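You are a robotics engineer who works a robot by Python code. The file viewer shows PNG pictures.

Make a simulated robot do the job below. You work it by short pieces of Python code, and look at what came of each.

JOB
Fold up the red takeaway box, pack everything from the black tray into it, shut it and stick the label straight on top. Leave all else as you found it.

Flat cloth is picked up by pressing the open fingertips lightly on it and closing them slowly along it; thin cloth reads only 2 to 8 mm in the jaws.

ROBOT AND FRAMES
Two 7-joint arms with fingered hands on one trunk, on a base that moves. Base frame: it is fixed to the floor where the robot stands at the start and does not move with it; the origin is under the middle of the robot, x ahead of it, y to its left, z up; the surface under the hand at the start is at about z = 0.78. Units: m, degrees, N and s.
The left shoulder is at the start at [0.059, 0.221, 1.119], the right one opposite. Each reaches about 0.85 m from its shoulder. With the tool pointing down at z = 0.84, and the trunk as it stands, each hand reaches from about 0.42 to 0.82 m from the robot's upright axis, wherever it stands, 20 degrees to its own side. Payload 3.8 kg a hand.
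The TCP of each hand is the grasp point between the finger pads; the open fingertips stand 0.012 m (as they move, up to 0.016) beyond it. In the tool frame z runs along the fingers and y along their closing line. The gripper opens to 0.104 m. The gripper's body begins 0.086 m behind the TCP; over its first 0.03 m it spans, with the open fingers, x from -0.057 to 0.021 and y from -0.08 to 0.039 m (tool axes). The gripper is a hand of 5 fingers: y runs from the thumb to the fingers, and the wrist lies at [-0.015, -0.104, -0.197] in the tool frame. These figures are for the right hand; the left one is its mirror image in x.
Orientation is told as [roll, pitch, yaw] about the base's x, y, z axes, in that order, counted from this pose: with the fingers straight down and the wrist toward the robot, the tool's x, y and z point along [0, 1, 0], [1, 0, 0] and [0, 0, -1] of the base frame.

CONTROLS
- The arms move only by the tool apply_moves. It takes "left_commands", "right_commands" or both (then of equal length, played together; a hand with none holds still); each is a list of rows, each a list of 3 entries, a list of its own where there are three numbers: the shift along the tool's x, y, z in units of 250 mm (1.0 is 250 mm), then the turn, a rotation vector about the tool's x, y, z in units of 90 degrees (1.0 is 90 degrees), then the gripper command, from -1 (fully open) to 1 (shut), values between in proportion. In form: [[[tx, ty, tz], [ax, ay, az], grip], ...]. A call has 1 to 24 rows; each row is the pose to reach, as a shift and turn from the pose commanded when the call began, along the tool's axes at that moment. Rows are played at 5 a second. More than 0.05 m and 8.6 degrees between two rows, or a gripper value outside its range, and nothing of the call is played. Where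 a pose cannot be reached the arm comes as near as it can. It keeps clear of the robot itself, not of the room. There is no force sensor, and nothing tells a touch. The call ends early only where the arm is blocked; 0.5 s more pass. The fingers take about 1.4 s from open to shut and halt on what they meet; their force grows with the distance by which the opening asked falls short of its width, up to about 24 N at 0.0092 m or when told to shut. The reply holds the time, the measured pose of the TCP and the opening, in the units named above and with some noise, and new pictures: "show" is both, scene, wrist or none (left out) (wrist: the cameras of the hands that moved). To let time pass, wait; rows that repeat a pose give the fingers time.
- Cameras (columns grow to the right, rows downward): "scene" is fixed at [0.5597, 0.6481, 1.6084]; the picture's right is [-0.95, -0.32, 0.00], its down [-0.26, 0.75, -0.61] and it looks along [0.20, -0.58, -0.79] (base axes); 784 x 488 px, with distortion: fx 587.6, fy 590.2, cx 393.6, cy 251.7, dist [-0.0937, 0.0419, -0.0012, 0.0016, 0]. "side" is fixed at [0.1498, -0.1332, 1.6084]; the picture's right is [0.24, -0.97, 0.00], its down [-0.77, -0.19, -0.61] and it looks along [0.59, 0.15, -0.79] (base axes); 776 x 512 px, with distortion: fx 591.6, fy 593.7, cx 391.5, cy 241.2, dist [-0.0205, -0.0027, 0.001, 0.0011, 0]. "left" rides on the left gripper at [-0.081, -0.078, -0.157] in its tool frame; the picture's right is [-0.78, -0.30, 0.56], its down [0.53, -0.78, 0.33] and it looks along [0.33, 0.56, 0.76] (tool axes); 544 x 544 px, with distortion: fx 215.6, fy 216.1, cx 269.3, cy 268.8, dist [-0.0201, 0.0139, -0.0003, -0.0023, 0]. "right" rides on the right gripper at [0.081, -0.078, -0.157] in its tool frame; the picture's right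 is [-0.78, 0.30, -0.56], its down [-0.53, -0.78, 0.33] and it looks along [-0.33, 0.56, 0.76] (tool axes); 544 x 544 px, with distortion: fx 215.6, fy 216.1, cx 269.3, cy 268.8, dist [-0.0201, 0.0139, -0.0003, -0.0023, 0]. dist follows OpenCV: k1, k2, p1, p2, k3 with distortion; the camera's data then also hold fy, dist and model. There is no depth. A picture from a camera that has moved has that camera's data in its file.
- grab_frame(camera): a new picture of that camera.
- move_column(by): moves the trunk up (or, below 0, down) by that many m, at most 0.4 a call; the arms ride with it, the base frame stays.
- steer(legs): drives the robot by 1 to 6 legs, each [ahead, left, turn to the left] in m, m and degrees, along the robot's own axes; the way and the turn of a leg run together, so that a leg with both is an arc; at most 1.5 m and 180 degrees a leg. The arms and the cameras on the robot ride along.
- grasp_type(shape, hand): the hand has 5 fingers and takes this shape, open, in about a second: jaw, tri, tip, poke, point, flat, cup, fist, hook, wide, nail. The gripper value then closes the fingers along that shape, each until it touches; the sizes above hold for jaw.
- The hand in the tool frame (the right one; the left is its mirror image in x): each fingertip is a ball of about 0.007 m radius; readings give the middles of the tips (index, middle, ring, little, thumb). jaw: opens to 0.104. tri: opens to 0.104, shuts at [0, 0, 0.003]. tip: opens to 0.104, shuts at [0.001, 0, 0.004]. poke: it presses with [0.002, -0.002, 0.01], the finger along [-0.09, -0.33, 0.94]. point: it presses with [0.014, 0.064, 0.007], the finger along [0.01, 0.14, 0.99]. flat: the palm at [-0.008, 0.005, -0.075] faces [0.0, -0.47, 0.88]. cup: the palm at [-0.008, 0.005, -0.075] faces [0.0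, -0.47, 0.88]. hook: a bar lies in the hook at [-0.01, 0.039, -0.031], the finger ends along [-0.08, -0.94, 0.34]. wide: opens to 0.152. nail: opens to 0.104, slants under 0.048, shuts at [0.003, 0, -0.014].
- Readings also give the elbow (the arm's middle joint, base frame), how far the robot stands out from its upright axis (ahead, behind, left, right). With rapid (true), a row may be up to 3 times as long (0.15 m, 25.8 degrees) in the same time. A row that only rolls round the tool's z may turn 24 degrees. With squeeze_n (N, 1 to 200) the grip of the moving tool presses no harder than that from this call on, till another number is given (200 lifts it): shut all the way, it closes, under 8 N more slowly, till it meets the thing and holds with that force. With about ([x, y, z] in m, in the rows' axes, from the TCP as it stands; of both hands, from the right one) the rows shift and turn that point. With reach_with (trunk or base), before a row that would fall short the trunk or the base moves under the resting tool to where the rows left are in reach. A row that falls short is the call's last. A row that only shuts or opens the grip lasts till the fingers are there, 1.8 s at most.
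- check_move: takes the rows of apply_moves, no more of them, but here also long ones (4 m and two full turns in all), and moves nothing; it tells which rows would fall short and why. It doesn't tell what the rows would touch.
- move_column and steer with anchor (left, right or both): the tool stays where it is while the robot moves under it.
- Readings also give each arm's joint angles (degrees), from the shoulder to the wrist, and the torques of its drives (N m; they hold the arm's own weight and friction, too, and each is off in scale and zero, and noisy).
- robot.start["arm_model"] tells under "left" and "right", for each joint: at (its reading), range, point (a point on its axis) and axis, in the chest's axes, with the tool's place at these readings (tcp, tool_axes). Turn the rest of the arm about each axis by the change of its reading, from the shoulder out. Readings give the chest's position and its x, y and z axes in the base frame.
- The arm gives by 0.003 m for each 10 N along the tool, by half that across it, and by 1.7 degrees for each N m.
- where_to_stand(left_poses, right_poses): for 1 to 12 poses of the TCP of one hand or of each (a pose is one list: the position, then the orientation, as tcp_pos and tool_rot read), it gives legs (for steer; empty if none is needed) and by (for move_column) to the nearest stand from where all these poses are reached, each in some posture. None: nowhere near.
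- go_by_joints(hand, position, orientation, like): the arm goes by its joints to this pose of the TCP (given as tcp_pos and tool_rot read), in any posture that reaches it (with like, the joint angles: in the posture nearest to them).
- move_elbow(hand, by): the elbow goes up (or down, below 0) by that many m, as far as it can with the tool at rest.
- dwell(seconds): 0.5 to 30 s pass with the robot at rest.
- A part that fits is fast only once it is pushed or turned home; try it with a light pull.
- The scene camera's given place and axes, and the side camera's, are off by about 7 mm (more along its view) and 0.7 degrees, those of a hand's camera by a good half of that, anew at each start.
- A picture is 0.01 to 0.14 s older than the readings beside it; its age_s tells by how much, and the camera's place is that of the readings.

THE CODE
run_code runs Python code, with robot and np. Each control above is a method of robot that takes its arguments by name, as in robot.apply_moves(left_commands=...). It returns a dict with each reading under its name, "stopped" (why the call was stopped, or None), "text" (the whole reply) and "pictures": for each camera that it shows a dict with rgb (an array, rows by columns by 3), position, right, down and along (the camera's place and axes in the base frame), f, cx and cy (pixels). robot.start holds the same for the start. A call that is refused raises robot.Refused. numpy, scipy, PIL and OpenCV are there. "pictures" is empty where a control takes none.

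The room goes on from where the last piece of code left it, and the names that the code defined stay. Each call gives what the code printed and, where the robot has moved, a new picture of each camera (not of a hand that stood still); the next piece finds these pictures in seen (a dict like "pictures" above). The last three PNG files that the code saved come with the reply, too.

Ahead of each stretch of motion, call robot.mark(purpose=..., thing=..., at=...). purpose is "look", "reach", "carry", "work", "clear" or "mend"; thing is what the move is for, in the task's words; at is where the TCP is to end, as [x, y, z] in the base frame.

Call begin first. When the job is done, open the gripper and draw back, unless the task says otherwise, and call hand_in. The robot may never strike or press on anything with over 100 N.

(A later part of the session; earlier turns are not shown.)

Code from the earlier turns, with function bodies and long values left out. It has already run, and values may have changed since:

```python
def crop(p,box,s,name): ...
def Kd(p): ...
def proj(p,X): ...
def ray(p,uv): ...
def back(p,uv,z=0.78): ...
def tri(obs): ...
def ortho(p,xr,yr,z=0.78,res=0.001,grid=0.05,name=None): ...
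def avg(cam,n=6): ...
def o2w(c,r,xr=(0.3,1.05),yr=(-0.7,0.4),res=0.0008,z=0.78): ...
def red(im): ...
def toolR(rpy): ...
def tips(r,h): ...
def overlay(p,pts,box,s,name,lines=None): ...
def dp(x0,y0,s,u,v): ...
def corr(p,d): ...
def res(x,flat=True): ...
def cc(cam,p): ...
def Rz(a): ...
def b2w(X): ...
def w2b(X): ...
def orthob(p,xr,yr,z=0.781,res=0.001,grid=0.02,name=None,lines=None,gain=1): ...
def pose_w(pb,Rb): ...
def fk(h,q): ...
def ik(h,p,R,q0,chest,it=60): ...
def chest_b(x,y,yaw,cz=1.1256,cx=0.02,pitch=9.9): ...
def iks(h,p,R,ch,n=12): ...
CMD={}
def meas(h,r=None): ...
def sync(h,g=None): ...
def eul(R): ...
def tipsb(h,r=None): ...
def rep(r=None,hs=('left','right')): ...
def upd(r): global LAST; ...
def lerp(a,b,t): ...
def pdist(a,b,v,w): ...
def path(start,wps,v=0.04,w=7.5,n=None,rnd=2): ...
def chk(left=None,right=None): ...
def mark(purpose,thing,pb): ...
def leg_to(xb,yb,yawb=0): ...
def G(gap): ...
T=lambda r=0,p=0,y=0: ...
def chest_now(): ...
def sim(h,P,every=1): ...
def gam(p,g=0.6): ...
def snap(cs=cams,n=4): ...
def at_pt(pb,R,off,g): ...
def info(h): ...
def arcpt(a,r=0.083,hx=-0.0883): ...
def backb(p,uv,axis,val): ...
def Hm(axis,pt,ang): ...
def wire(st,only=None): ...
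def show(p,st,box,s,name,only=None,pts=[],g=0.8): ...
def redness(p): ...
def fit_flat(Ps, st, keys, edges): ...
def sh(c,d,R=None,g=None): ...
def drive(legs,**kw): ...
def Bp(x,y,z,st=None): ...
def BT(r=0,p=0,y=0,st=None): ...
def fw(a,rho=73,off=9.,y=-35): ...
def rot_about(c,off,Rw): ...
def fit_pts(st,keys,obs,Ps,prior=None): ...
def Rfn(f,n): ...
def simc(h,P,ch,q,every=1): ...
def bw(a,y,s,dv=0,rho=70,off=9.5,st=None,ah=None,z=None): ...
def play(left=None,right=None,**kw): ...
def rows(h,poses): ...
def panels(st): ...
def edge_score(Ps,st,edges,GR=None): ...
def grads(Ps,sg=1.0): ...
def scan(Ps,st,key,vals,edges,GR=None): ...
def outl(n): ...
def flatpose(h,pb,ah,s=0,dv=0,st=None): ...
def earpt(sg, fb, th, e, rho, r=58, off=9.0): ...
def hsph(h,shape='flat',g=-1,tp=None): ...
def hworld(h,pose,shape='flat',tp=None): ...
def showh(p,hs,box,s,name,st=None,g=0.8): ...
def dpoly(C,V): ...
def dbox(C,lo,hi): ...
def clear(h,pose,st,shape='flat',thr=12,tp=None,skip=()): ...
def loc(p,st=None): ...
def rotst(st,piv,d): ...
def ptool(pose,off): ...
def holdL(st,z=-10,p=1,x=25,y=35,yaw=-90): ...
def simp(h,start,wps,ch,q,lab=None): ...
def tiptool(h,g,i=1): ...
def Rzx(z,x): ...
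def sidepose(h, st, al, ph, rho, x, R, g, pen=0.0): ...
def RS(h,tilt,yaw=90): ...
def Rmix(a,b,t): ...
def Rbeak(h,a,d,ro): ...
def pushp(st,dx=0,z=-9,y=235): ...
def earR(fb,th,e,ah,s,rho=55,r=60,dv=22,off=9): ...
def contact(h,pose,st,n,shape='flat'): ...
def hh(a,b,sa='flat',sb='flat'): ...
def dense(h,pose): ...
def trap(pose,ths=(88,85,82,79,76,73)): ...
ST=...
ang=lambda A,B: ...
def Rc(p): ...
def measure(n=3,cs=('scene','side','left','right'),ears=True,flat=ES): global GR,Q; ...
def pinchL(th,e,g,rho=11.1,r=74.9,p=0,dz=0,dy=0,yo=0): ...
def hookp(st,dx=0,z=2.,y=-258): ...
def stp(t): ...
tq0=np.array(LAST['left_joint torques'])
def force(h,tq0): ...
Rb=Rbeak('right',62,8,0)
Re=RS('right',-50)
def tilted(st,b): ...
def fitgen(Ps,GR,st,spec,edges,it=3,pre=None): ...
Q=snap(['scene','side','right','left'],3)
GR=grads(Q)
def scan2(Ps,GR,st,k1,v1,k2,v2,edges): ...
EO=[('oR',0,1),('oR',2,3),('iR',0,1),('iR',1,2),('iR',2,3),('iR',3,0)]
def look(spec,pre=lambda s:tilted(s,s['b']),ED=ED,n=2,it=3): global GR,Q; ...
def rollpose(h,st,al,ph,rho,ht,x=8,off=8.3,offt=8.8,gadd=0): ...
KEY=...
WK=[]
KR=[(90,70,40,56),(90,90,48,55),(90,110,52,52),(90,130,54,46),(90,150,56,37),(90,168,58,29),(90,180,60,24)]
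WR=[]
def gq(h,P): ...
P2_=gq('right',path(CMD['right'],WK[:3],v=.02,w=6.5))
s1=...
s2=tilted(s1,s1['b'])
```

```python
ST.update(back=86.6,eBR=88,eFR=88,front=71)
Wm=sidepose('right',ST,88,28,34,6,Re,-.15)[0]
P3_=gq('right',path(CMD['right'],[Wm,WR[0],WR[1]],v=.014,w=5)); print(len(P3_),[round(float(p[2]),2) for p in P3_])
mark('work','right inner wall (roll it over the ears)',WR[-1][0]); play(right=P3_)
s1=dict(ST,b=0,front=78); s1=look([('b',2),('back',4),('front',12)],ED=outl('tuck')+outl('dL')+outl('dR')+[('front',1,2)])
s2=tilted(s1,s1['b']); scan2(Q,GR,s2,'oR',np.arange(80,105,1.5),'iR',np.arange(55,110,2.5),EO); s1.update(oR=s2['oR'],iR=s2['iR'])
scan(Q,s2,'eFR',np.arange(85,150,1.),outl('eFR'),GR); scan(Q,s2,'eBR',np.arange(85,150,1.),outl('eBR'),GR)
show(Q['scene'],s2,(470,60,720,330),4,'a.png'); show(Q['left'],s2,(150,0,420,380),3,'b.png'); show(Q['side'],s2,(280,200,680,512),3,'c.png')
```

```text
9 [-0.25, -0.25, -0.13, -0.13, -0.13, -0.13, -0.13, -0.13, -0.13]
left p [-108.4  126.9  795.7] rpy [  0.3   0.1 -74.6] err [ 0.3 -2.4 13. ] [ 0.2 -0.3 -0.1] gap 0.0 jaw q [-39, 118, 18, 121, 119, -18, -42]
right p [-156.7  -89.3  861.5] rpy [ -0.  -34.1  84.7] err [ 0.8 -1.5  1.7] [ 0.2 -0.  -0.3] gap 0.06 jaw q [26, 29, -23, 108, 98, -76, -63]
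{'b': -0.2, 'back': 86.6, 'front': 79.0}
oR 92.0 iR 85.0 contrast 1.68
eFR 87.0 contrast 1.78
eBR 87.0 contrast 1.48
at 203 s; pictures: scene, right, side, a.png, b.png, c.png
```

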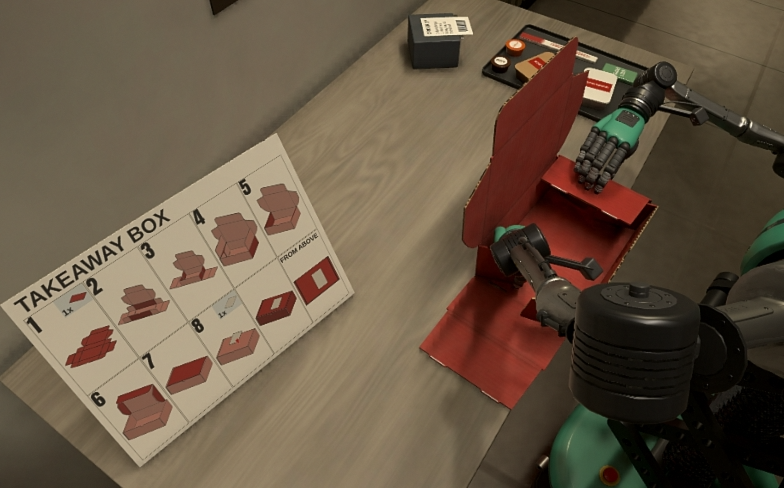

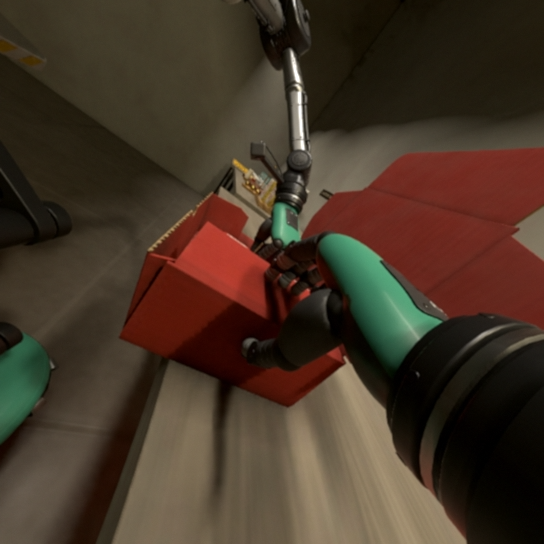

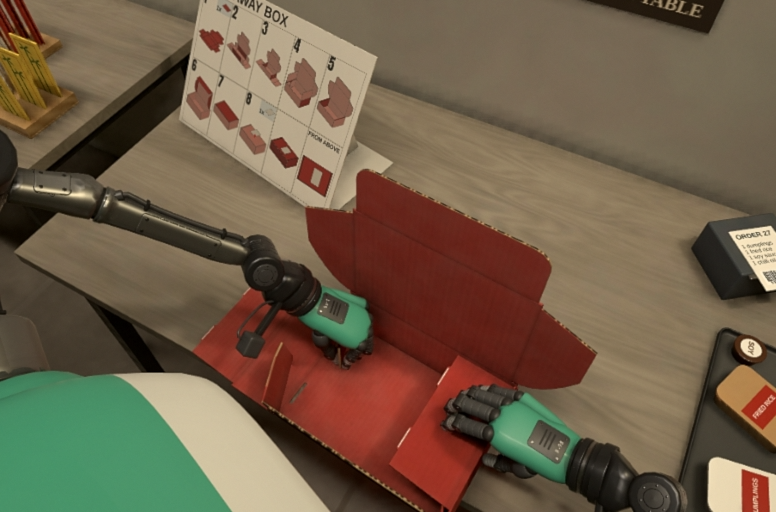

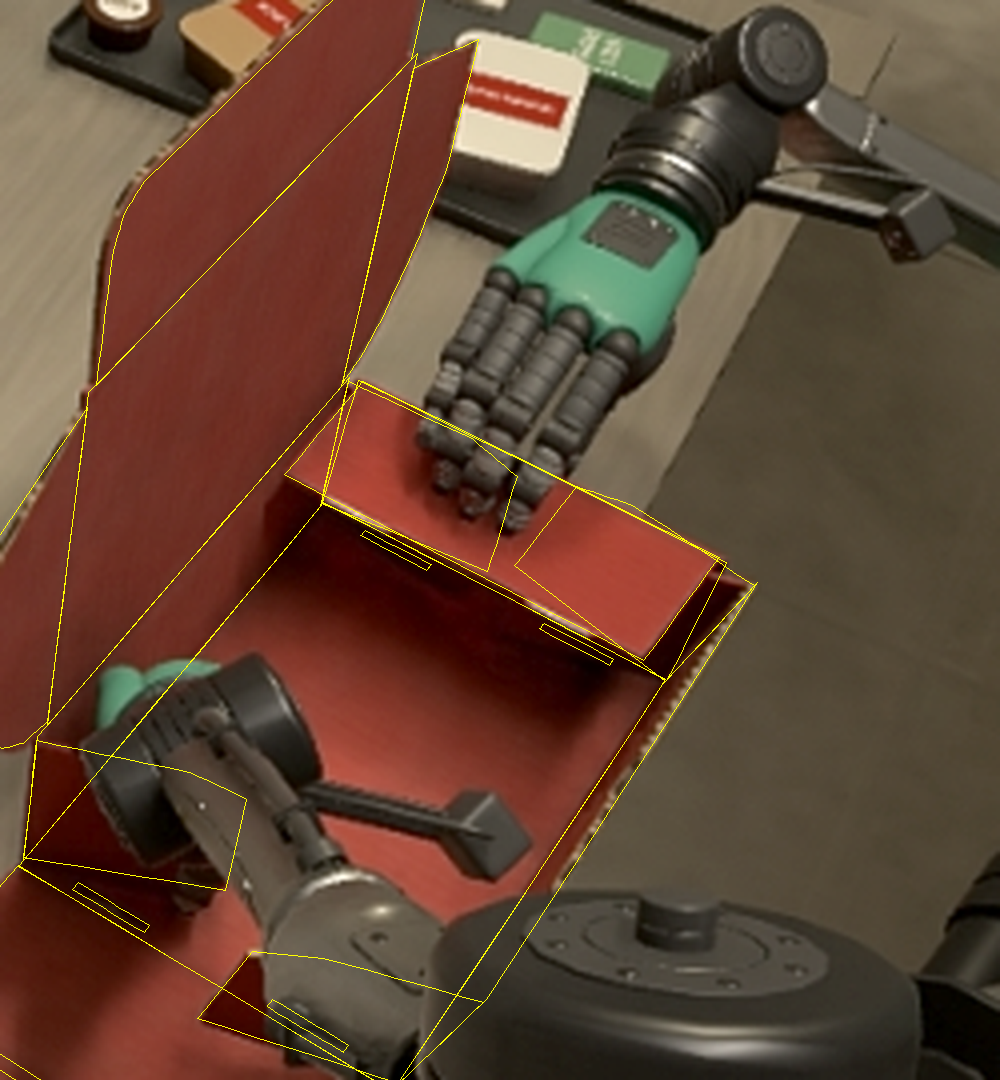

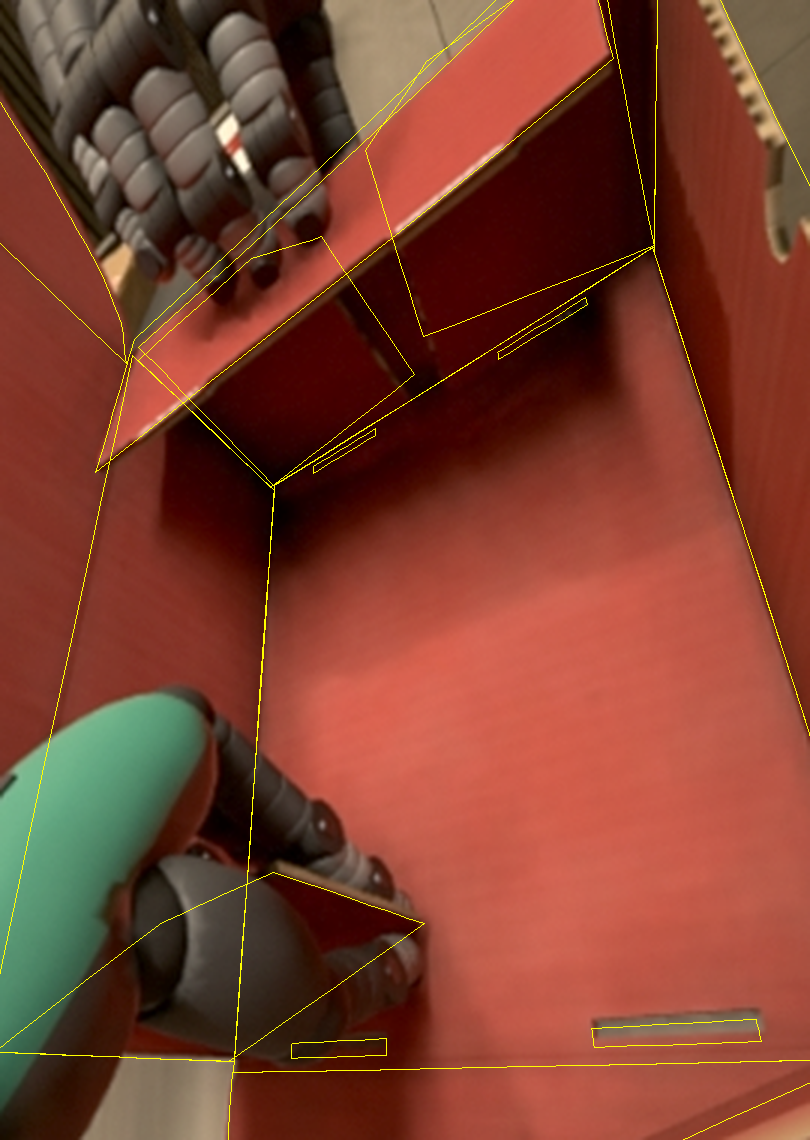

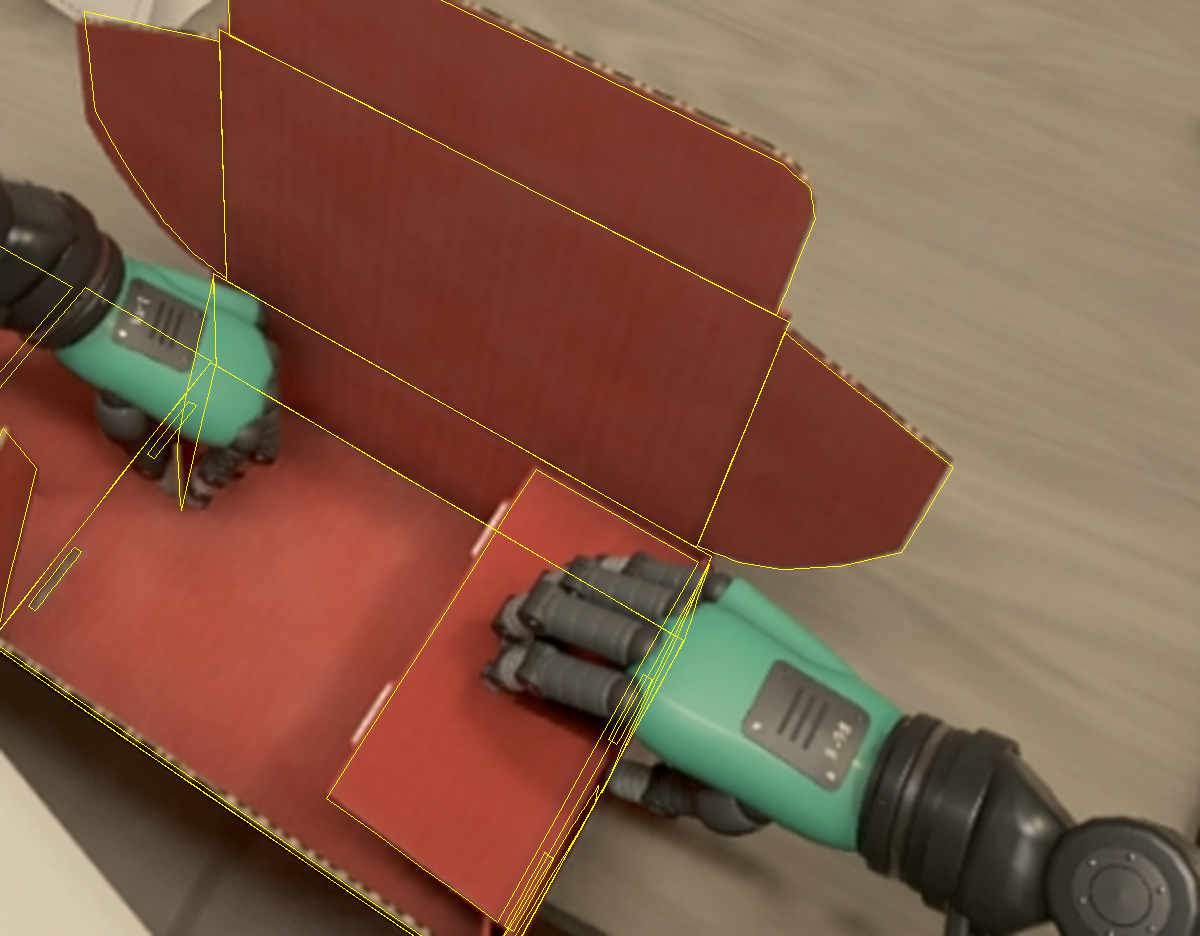

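```python
P4_=gq('right',path(CMD['right'],WR[2:],v=.012,w=5)); print(len(P4_),[round(float(p[2]),2) for p in P4_])
r=play(right=P4_+[P4_[-1]]); print([l for l in r['text'].split('\n') if not l.startswith(('left','right','robot','chest','stands','trunk'))]); info('right')
s1=dict(ST,b=0,front=85); s1=look([('b',2),('back',4),('front',8)],ED=outl('tuck')+outl('dL')+outl('dR')+[('front',1,2)])
s2=tilted(s1,s1['b']); scan2(Q,GR,s2,'oR',np.arange(80,100,1.),'iR',np.arange(150,186,1.5),EO); s1.update(oR=s2['oR'],iR=s2['iR'])
crop(gam(Q['scene'],.6),(520,130,680,270),7,'a.png'); crop(gam(Q['left'],.55),(170,0,400,200),5,'b.png'); crop(gam(Q['right'],.6),(130,170,420,430),4,'c.png')
```

```text
8 [-0.13, -0.13, -0.03, -0.03, 0.13, 0.29, 0.54, 0.84]
left p [-108.6  127.2  795.6] rpy [  0.2   0.  -74.6] err [ 0.1 -2.1 12.9] [ 0.1 -0.2 -0.1] gap 0.0 jaw q [-39, 118, 18, 121, 119, -18, -42]
right p [-158.3 -103.5  808.1] rpy [ 0.1  1.1 84.8] err [ 0.7  1.4 -0.1] [ 0.1  0.1 -0.2] gap 0.0358 jaw q [41, 30, -41, 110, 71, -85, -43]
['time: 205.3']
right tips_tool [[6.5, 26.1, 3.7], [-10.6, 26.8, 4.1], [-27.0, 28.6, 0.4], [-42.9, 24.9, -12.3], [2.0, -20.0, 2.0]] 
   tips [[-162.4, -77.0, 803.9], [-145.3, -77.9, 803.5], [-128.8, -77.5, 807.1], [-113.3, -82.4, 819.8], [-162.1, -123.3, 806.5]] 
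   tq [10.13, 1.11, 5.02, 3.57, -0.15, -0.1, -0.02]
{'b': -0.1, 'back': 86.6, 'front': 84.8}
oR 86.0 iR 154.5 contrast 1.2
at 205 s; pictures: scene, right, side, a.png, b.png, c.png
```

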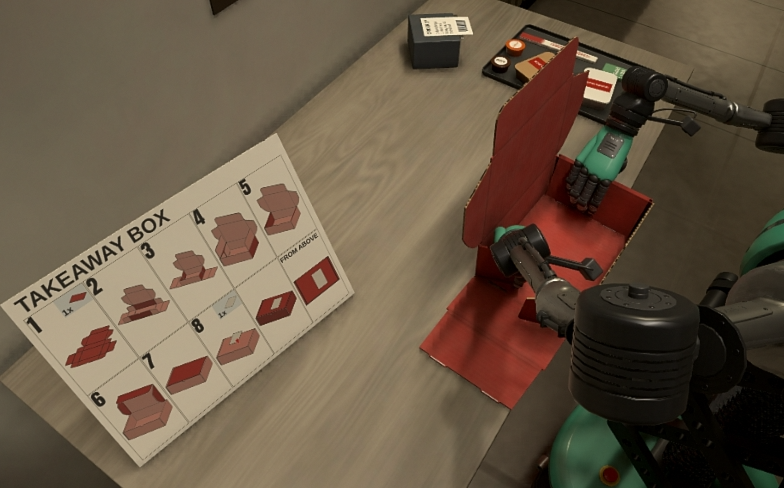

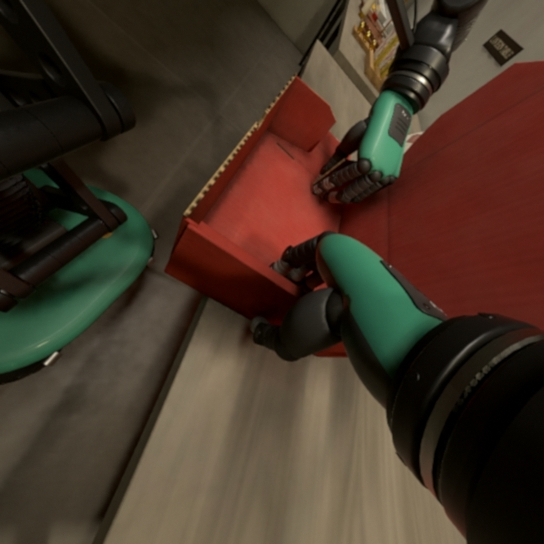

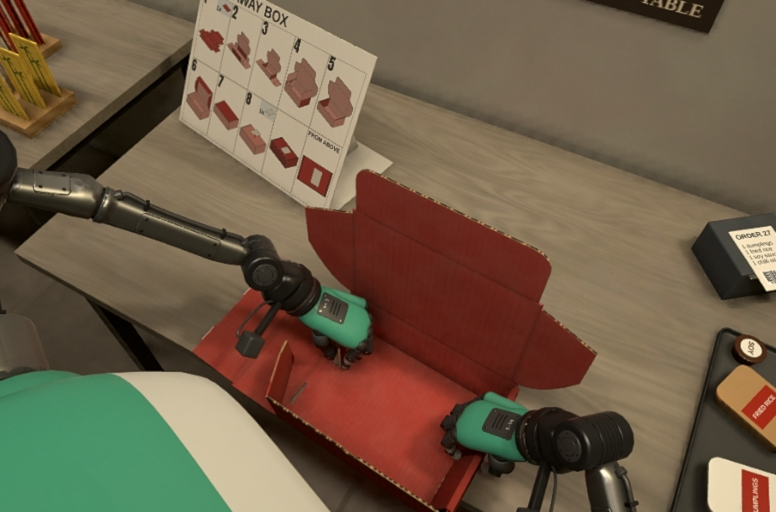

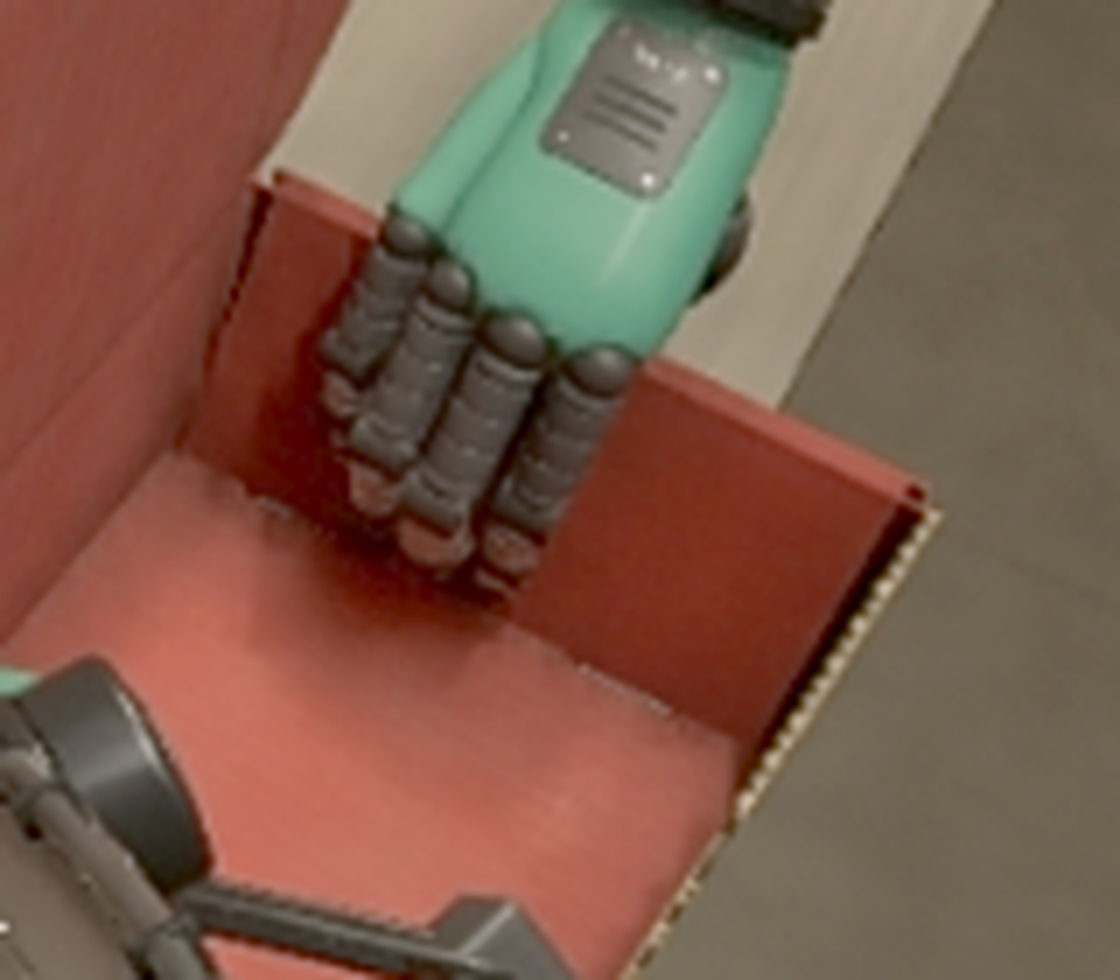

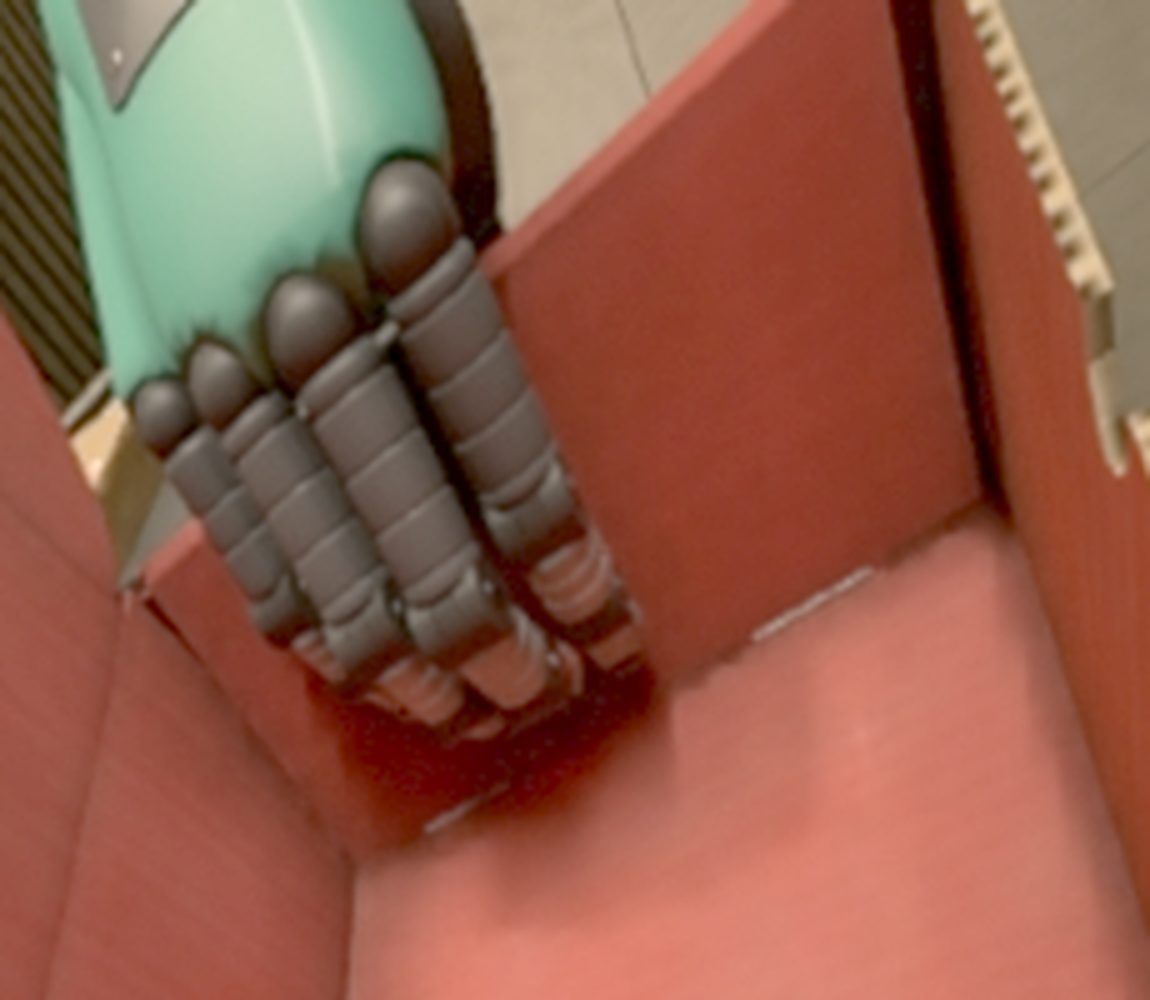

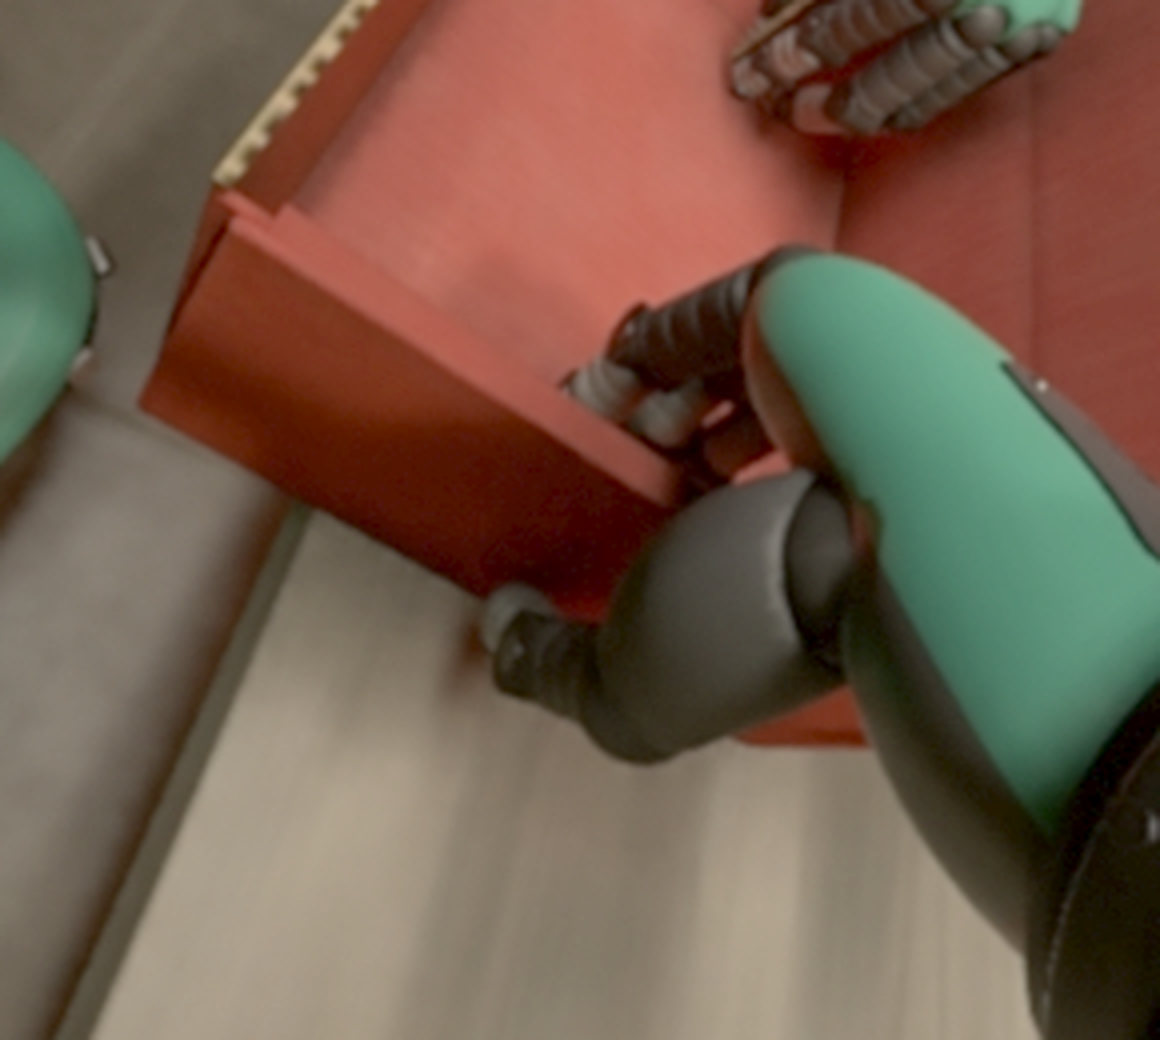

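```python
upd(robot.dwell(seconds=0.5)); rep(); info('right'); print(np.round(loc(tipsb('right')),1))
Q=snap(['scene','side','right','left'],4)
s2=dict(ST,oR=86,iR=160,front=85,eFR=90,eBR=90)
show(Q['left'],s2,(170,0,400,200),5,'a.png',g=.55); show(Q['right'],s2,(130,170,420,430),4,'b.png',g=.6); show(Q['side'],s2,(400,350,560,512),6,'c.png',g=.6)
```

```text
left p [-108.6  127.2  795.6] rpy [  0.2   0.  -74.6] err [ 0.1 -2.1 12.9] [ 0.1 -0.2 -0.1] gap 0.0 jaw q [-39, 118, 18, 121, 119, -18, -42]
right p [-158.4 -102.1  808.3] rpy [ 0.   1.  84.9] err [0.6 2.8 0.1] [ 0.2 -0.  -0.1] gap 0.0299 jaw q [41, 30, -42, 110, 71, -85, -43]
right tips_tool [[5.6, 23.0, 4.5], [-11.3, 24.4, 3.9], [-27.4, 25.3, 0.4], [-43.3, 20.4, -12.0], [0.9, -14.3, 1.2]] 
   tips [[-161.9, -78.8, 803.4], [-145.0, -78.9, 804.0], [-128.8, -79.4, 807.5], [-113.4, -85.4, 819.9], [-160.5, -116.3, 807.3]] 
   tq [9.95, 2.16, 5.8, 2.92, -0.32, -0.44, -0.08]
[[  -8.2 -108.9   21.9]
 [   8.7 -107.5   22.5]
 [  24.8 -106.6   26. ]
 [  40.7 -111.3   38.4]
 [  -3.5 -146.2   25.8]]
at 206 s; pictures: scene, side, a.png, b.png, c.png
```

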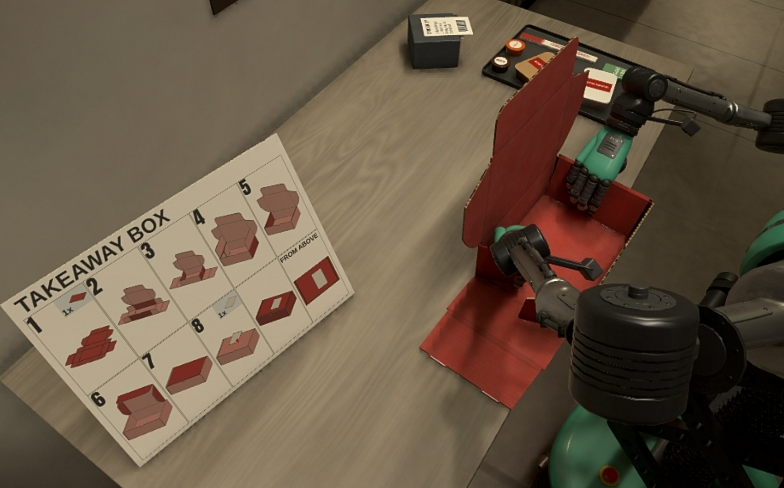

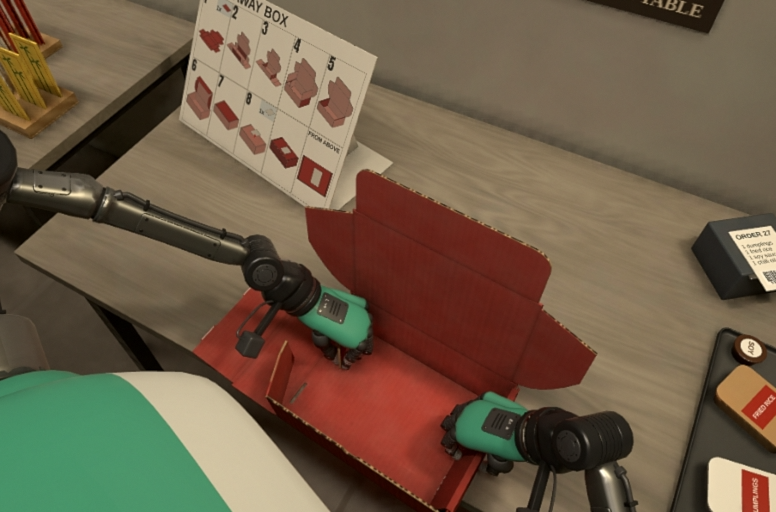

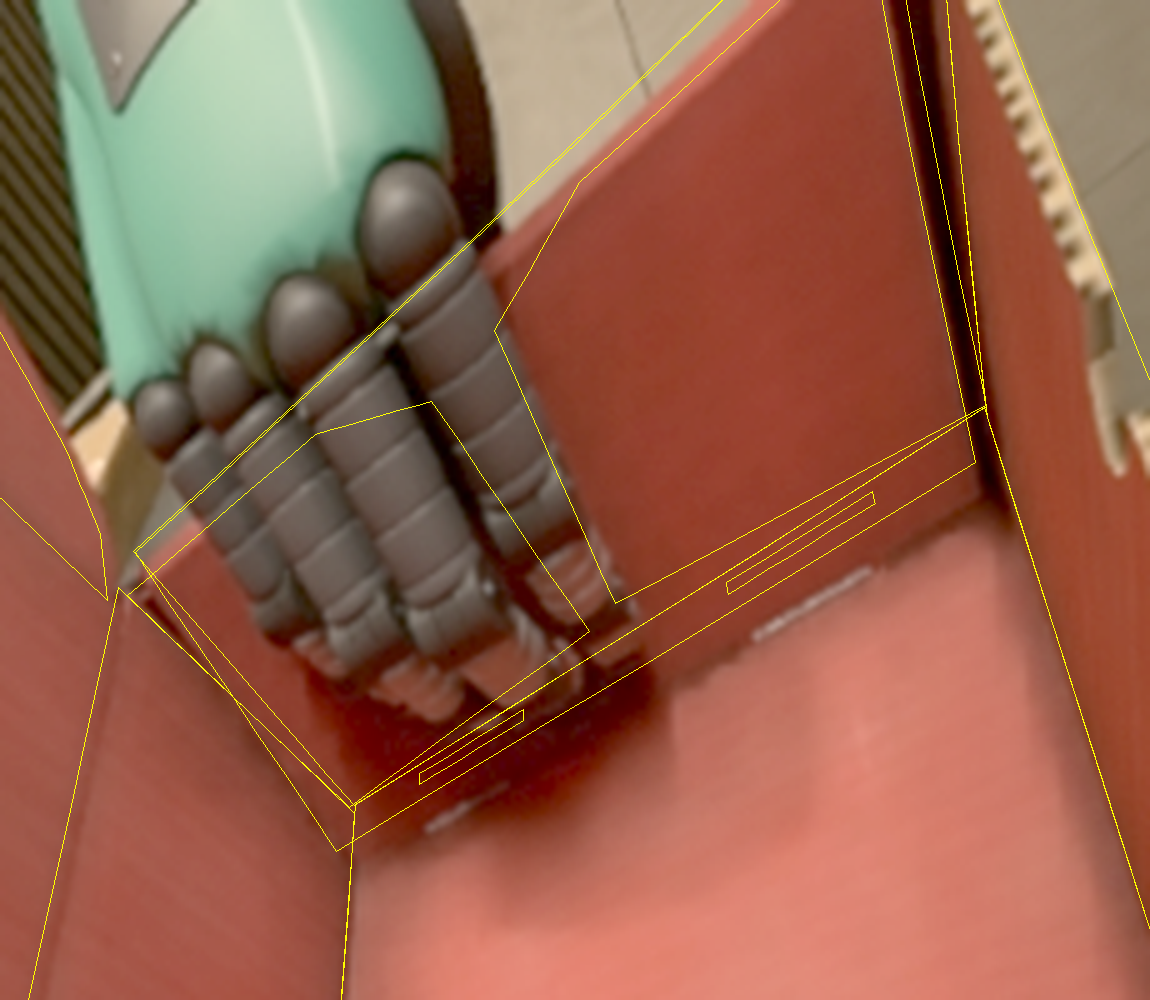

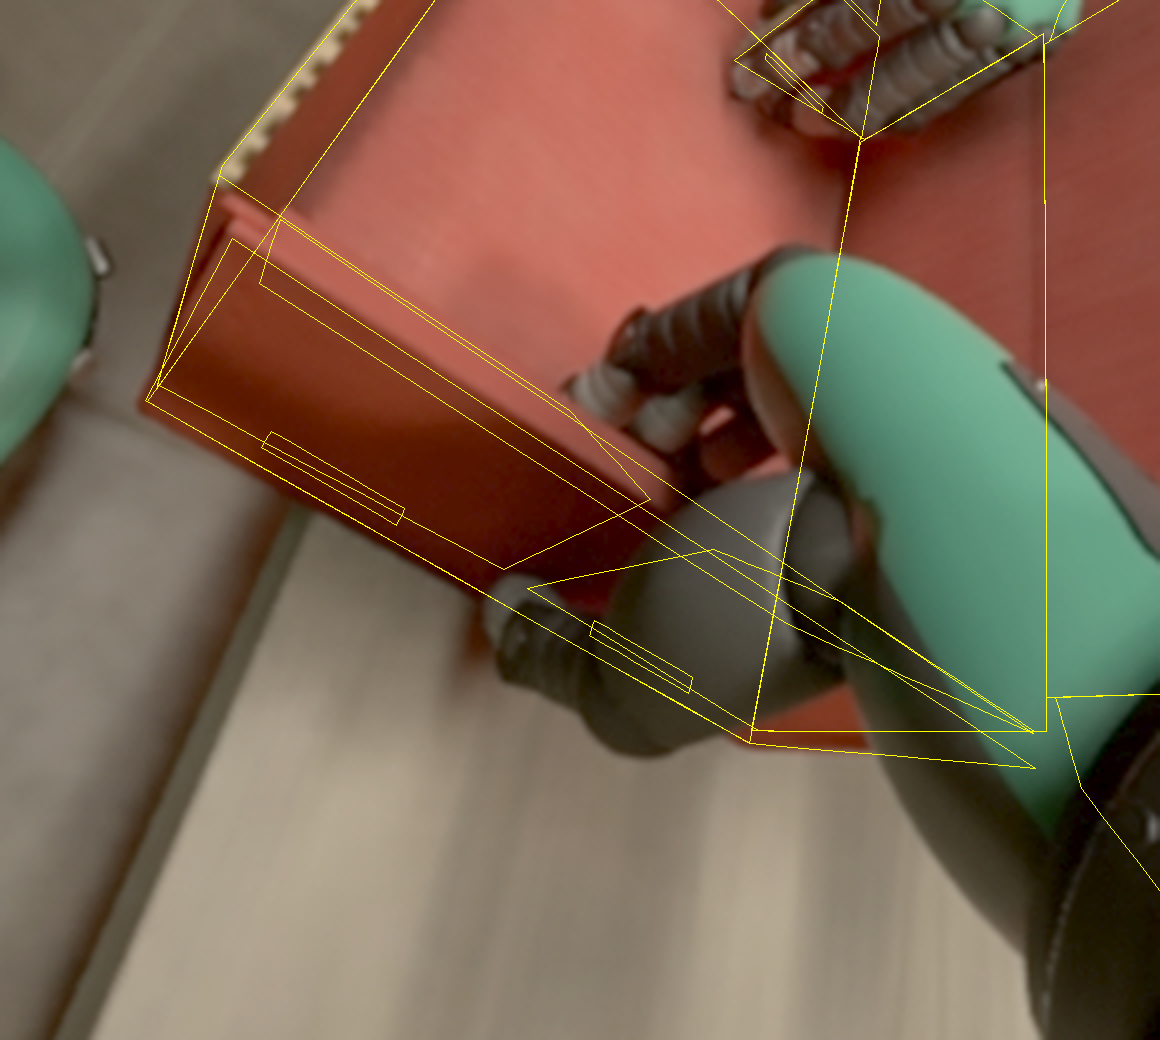

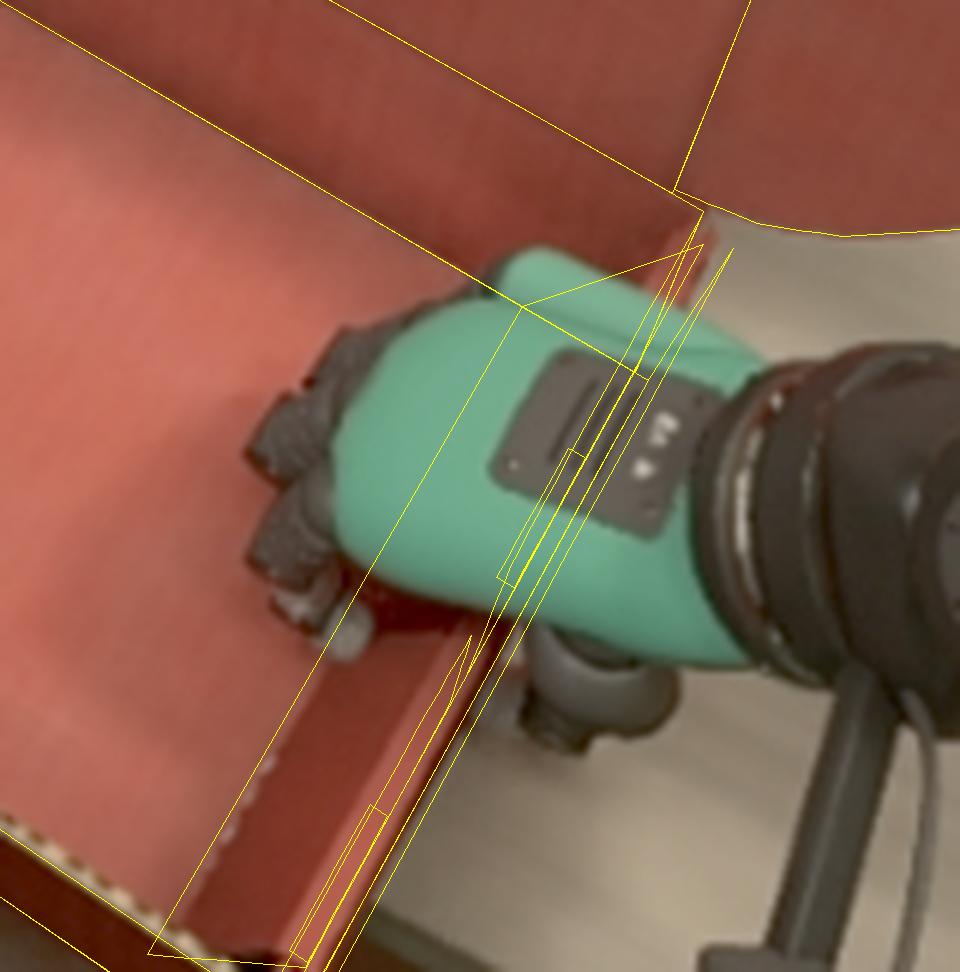

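```python
c=CMD['right']
r=play(right=[(c[0],c[1],1)]*3,squeeze_n=200); print([l for l in r['text'].split('\n') if not l.startswith(('left','right','robot','chest','stands','trunk'))]); info('right'); print(np.round(loc(tipsb('right')),1))
Q=snap(['scene','side','right','left'],3)
crop(gam(Q['scene'],.6),(520,130,680,270),7,'a.png'); crop(gam(Q['left'],.55),(170,0,400,200),5,'b.png'); crop(gam(Q['right'],.6),(130,170,420,430),4,'c.png')
```

```text
left p [-108.6  127.1  795.6] rpy [  0.2   0.  -74.6] err [ 0.2 -2.2 12.9] [ 0.1 -0.2 -0.1] gap 0.0 jaw q [-39, 118, 18, 121, 119, -18, -42]
right p [-158.2 -102.5  807.9] rpy [ 0.   1.  84.9] err [ 0.8  2.4 -0.3] [ 0.2 -0.  -0.1] gap 0.0267 jaw q [41, 30, -42, 110, 71, -85, -43]
['time: 207.1']
right tips_tool [[6.3, 20.5, 5.0], [-11.1, 22.5, 4.0], [-27.1, 21.5, -0.3], [-42.8, 18.9, -11.9], [1.8, -13.0, 1.2]] 
   tips [[-162.6, -81.6, 802.5], [-145.1, -81.1, 803.5], [-129.3, -83.5, 807.8], [-113.9, -87.2, 819.5], [-161.1, -115.3, 806.9]] 
   tq [9.82, 1.79, 5.56, 3.26, -0.09, -0.1, -0.03]
[[  -8.6 -111.8   21. ]
 [   8.8 -109.8   22. ]
 [  24.8 -110.7   26.3]
 [  40.5 -113.1   38. ]
 [  -4.2 -145.2   25.4]]
at 208 s; pictures: scene, right, side, a.png, b.png, c.png
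```

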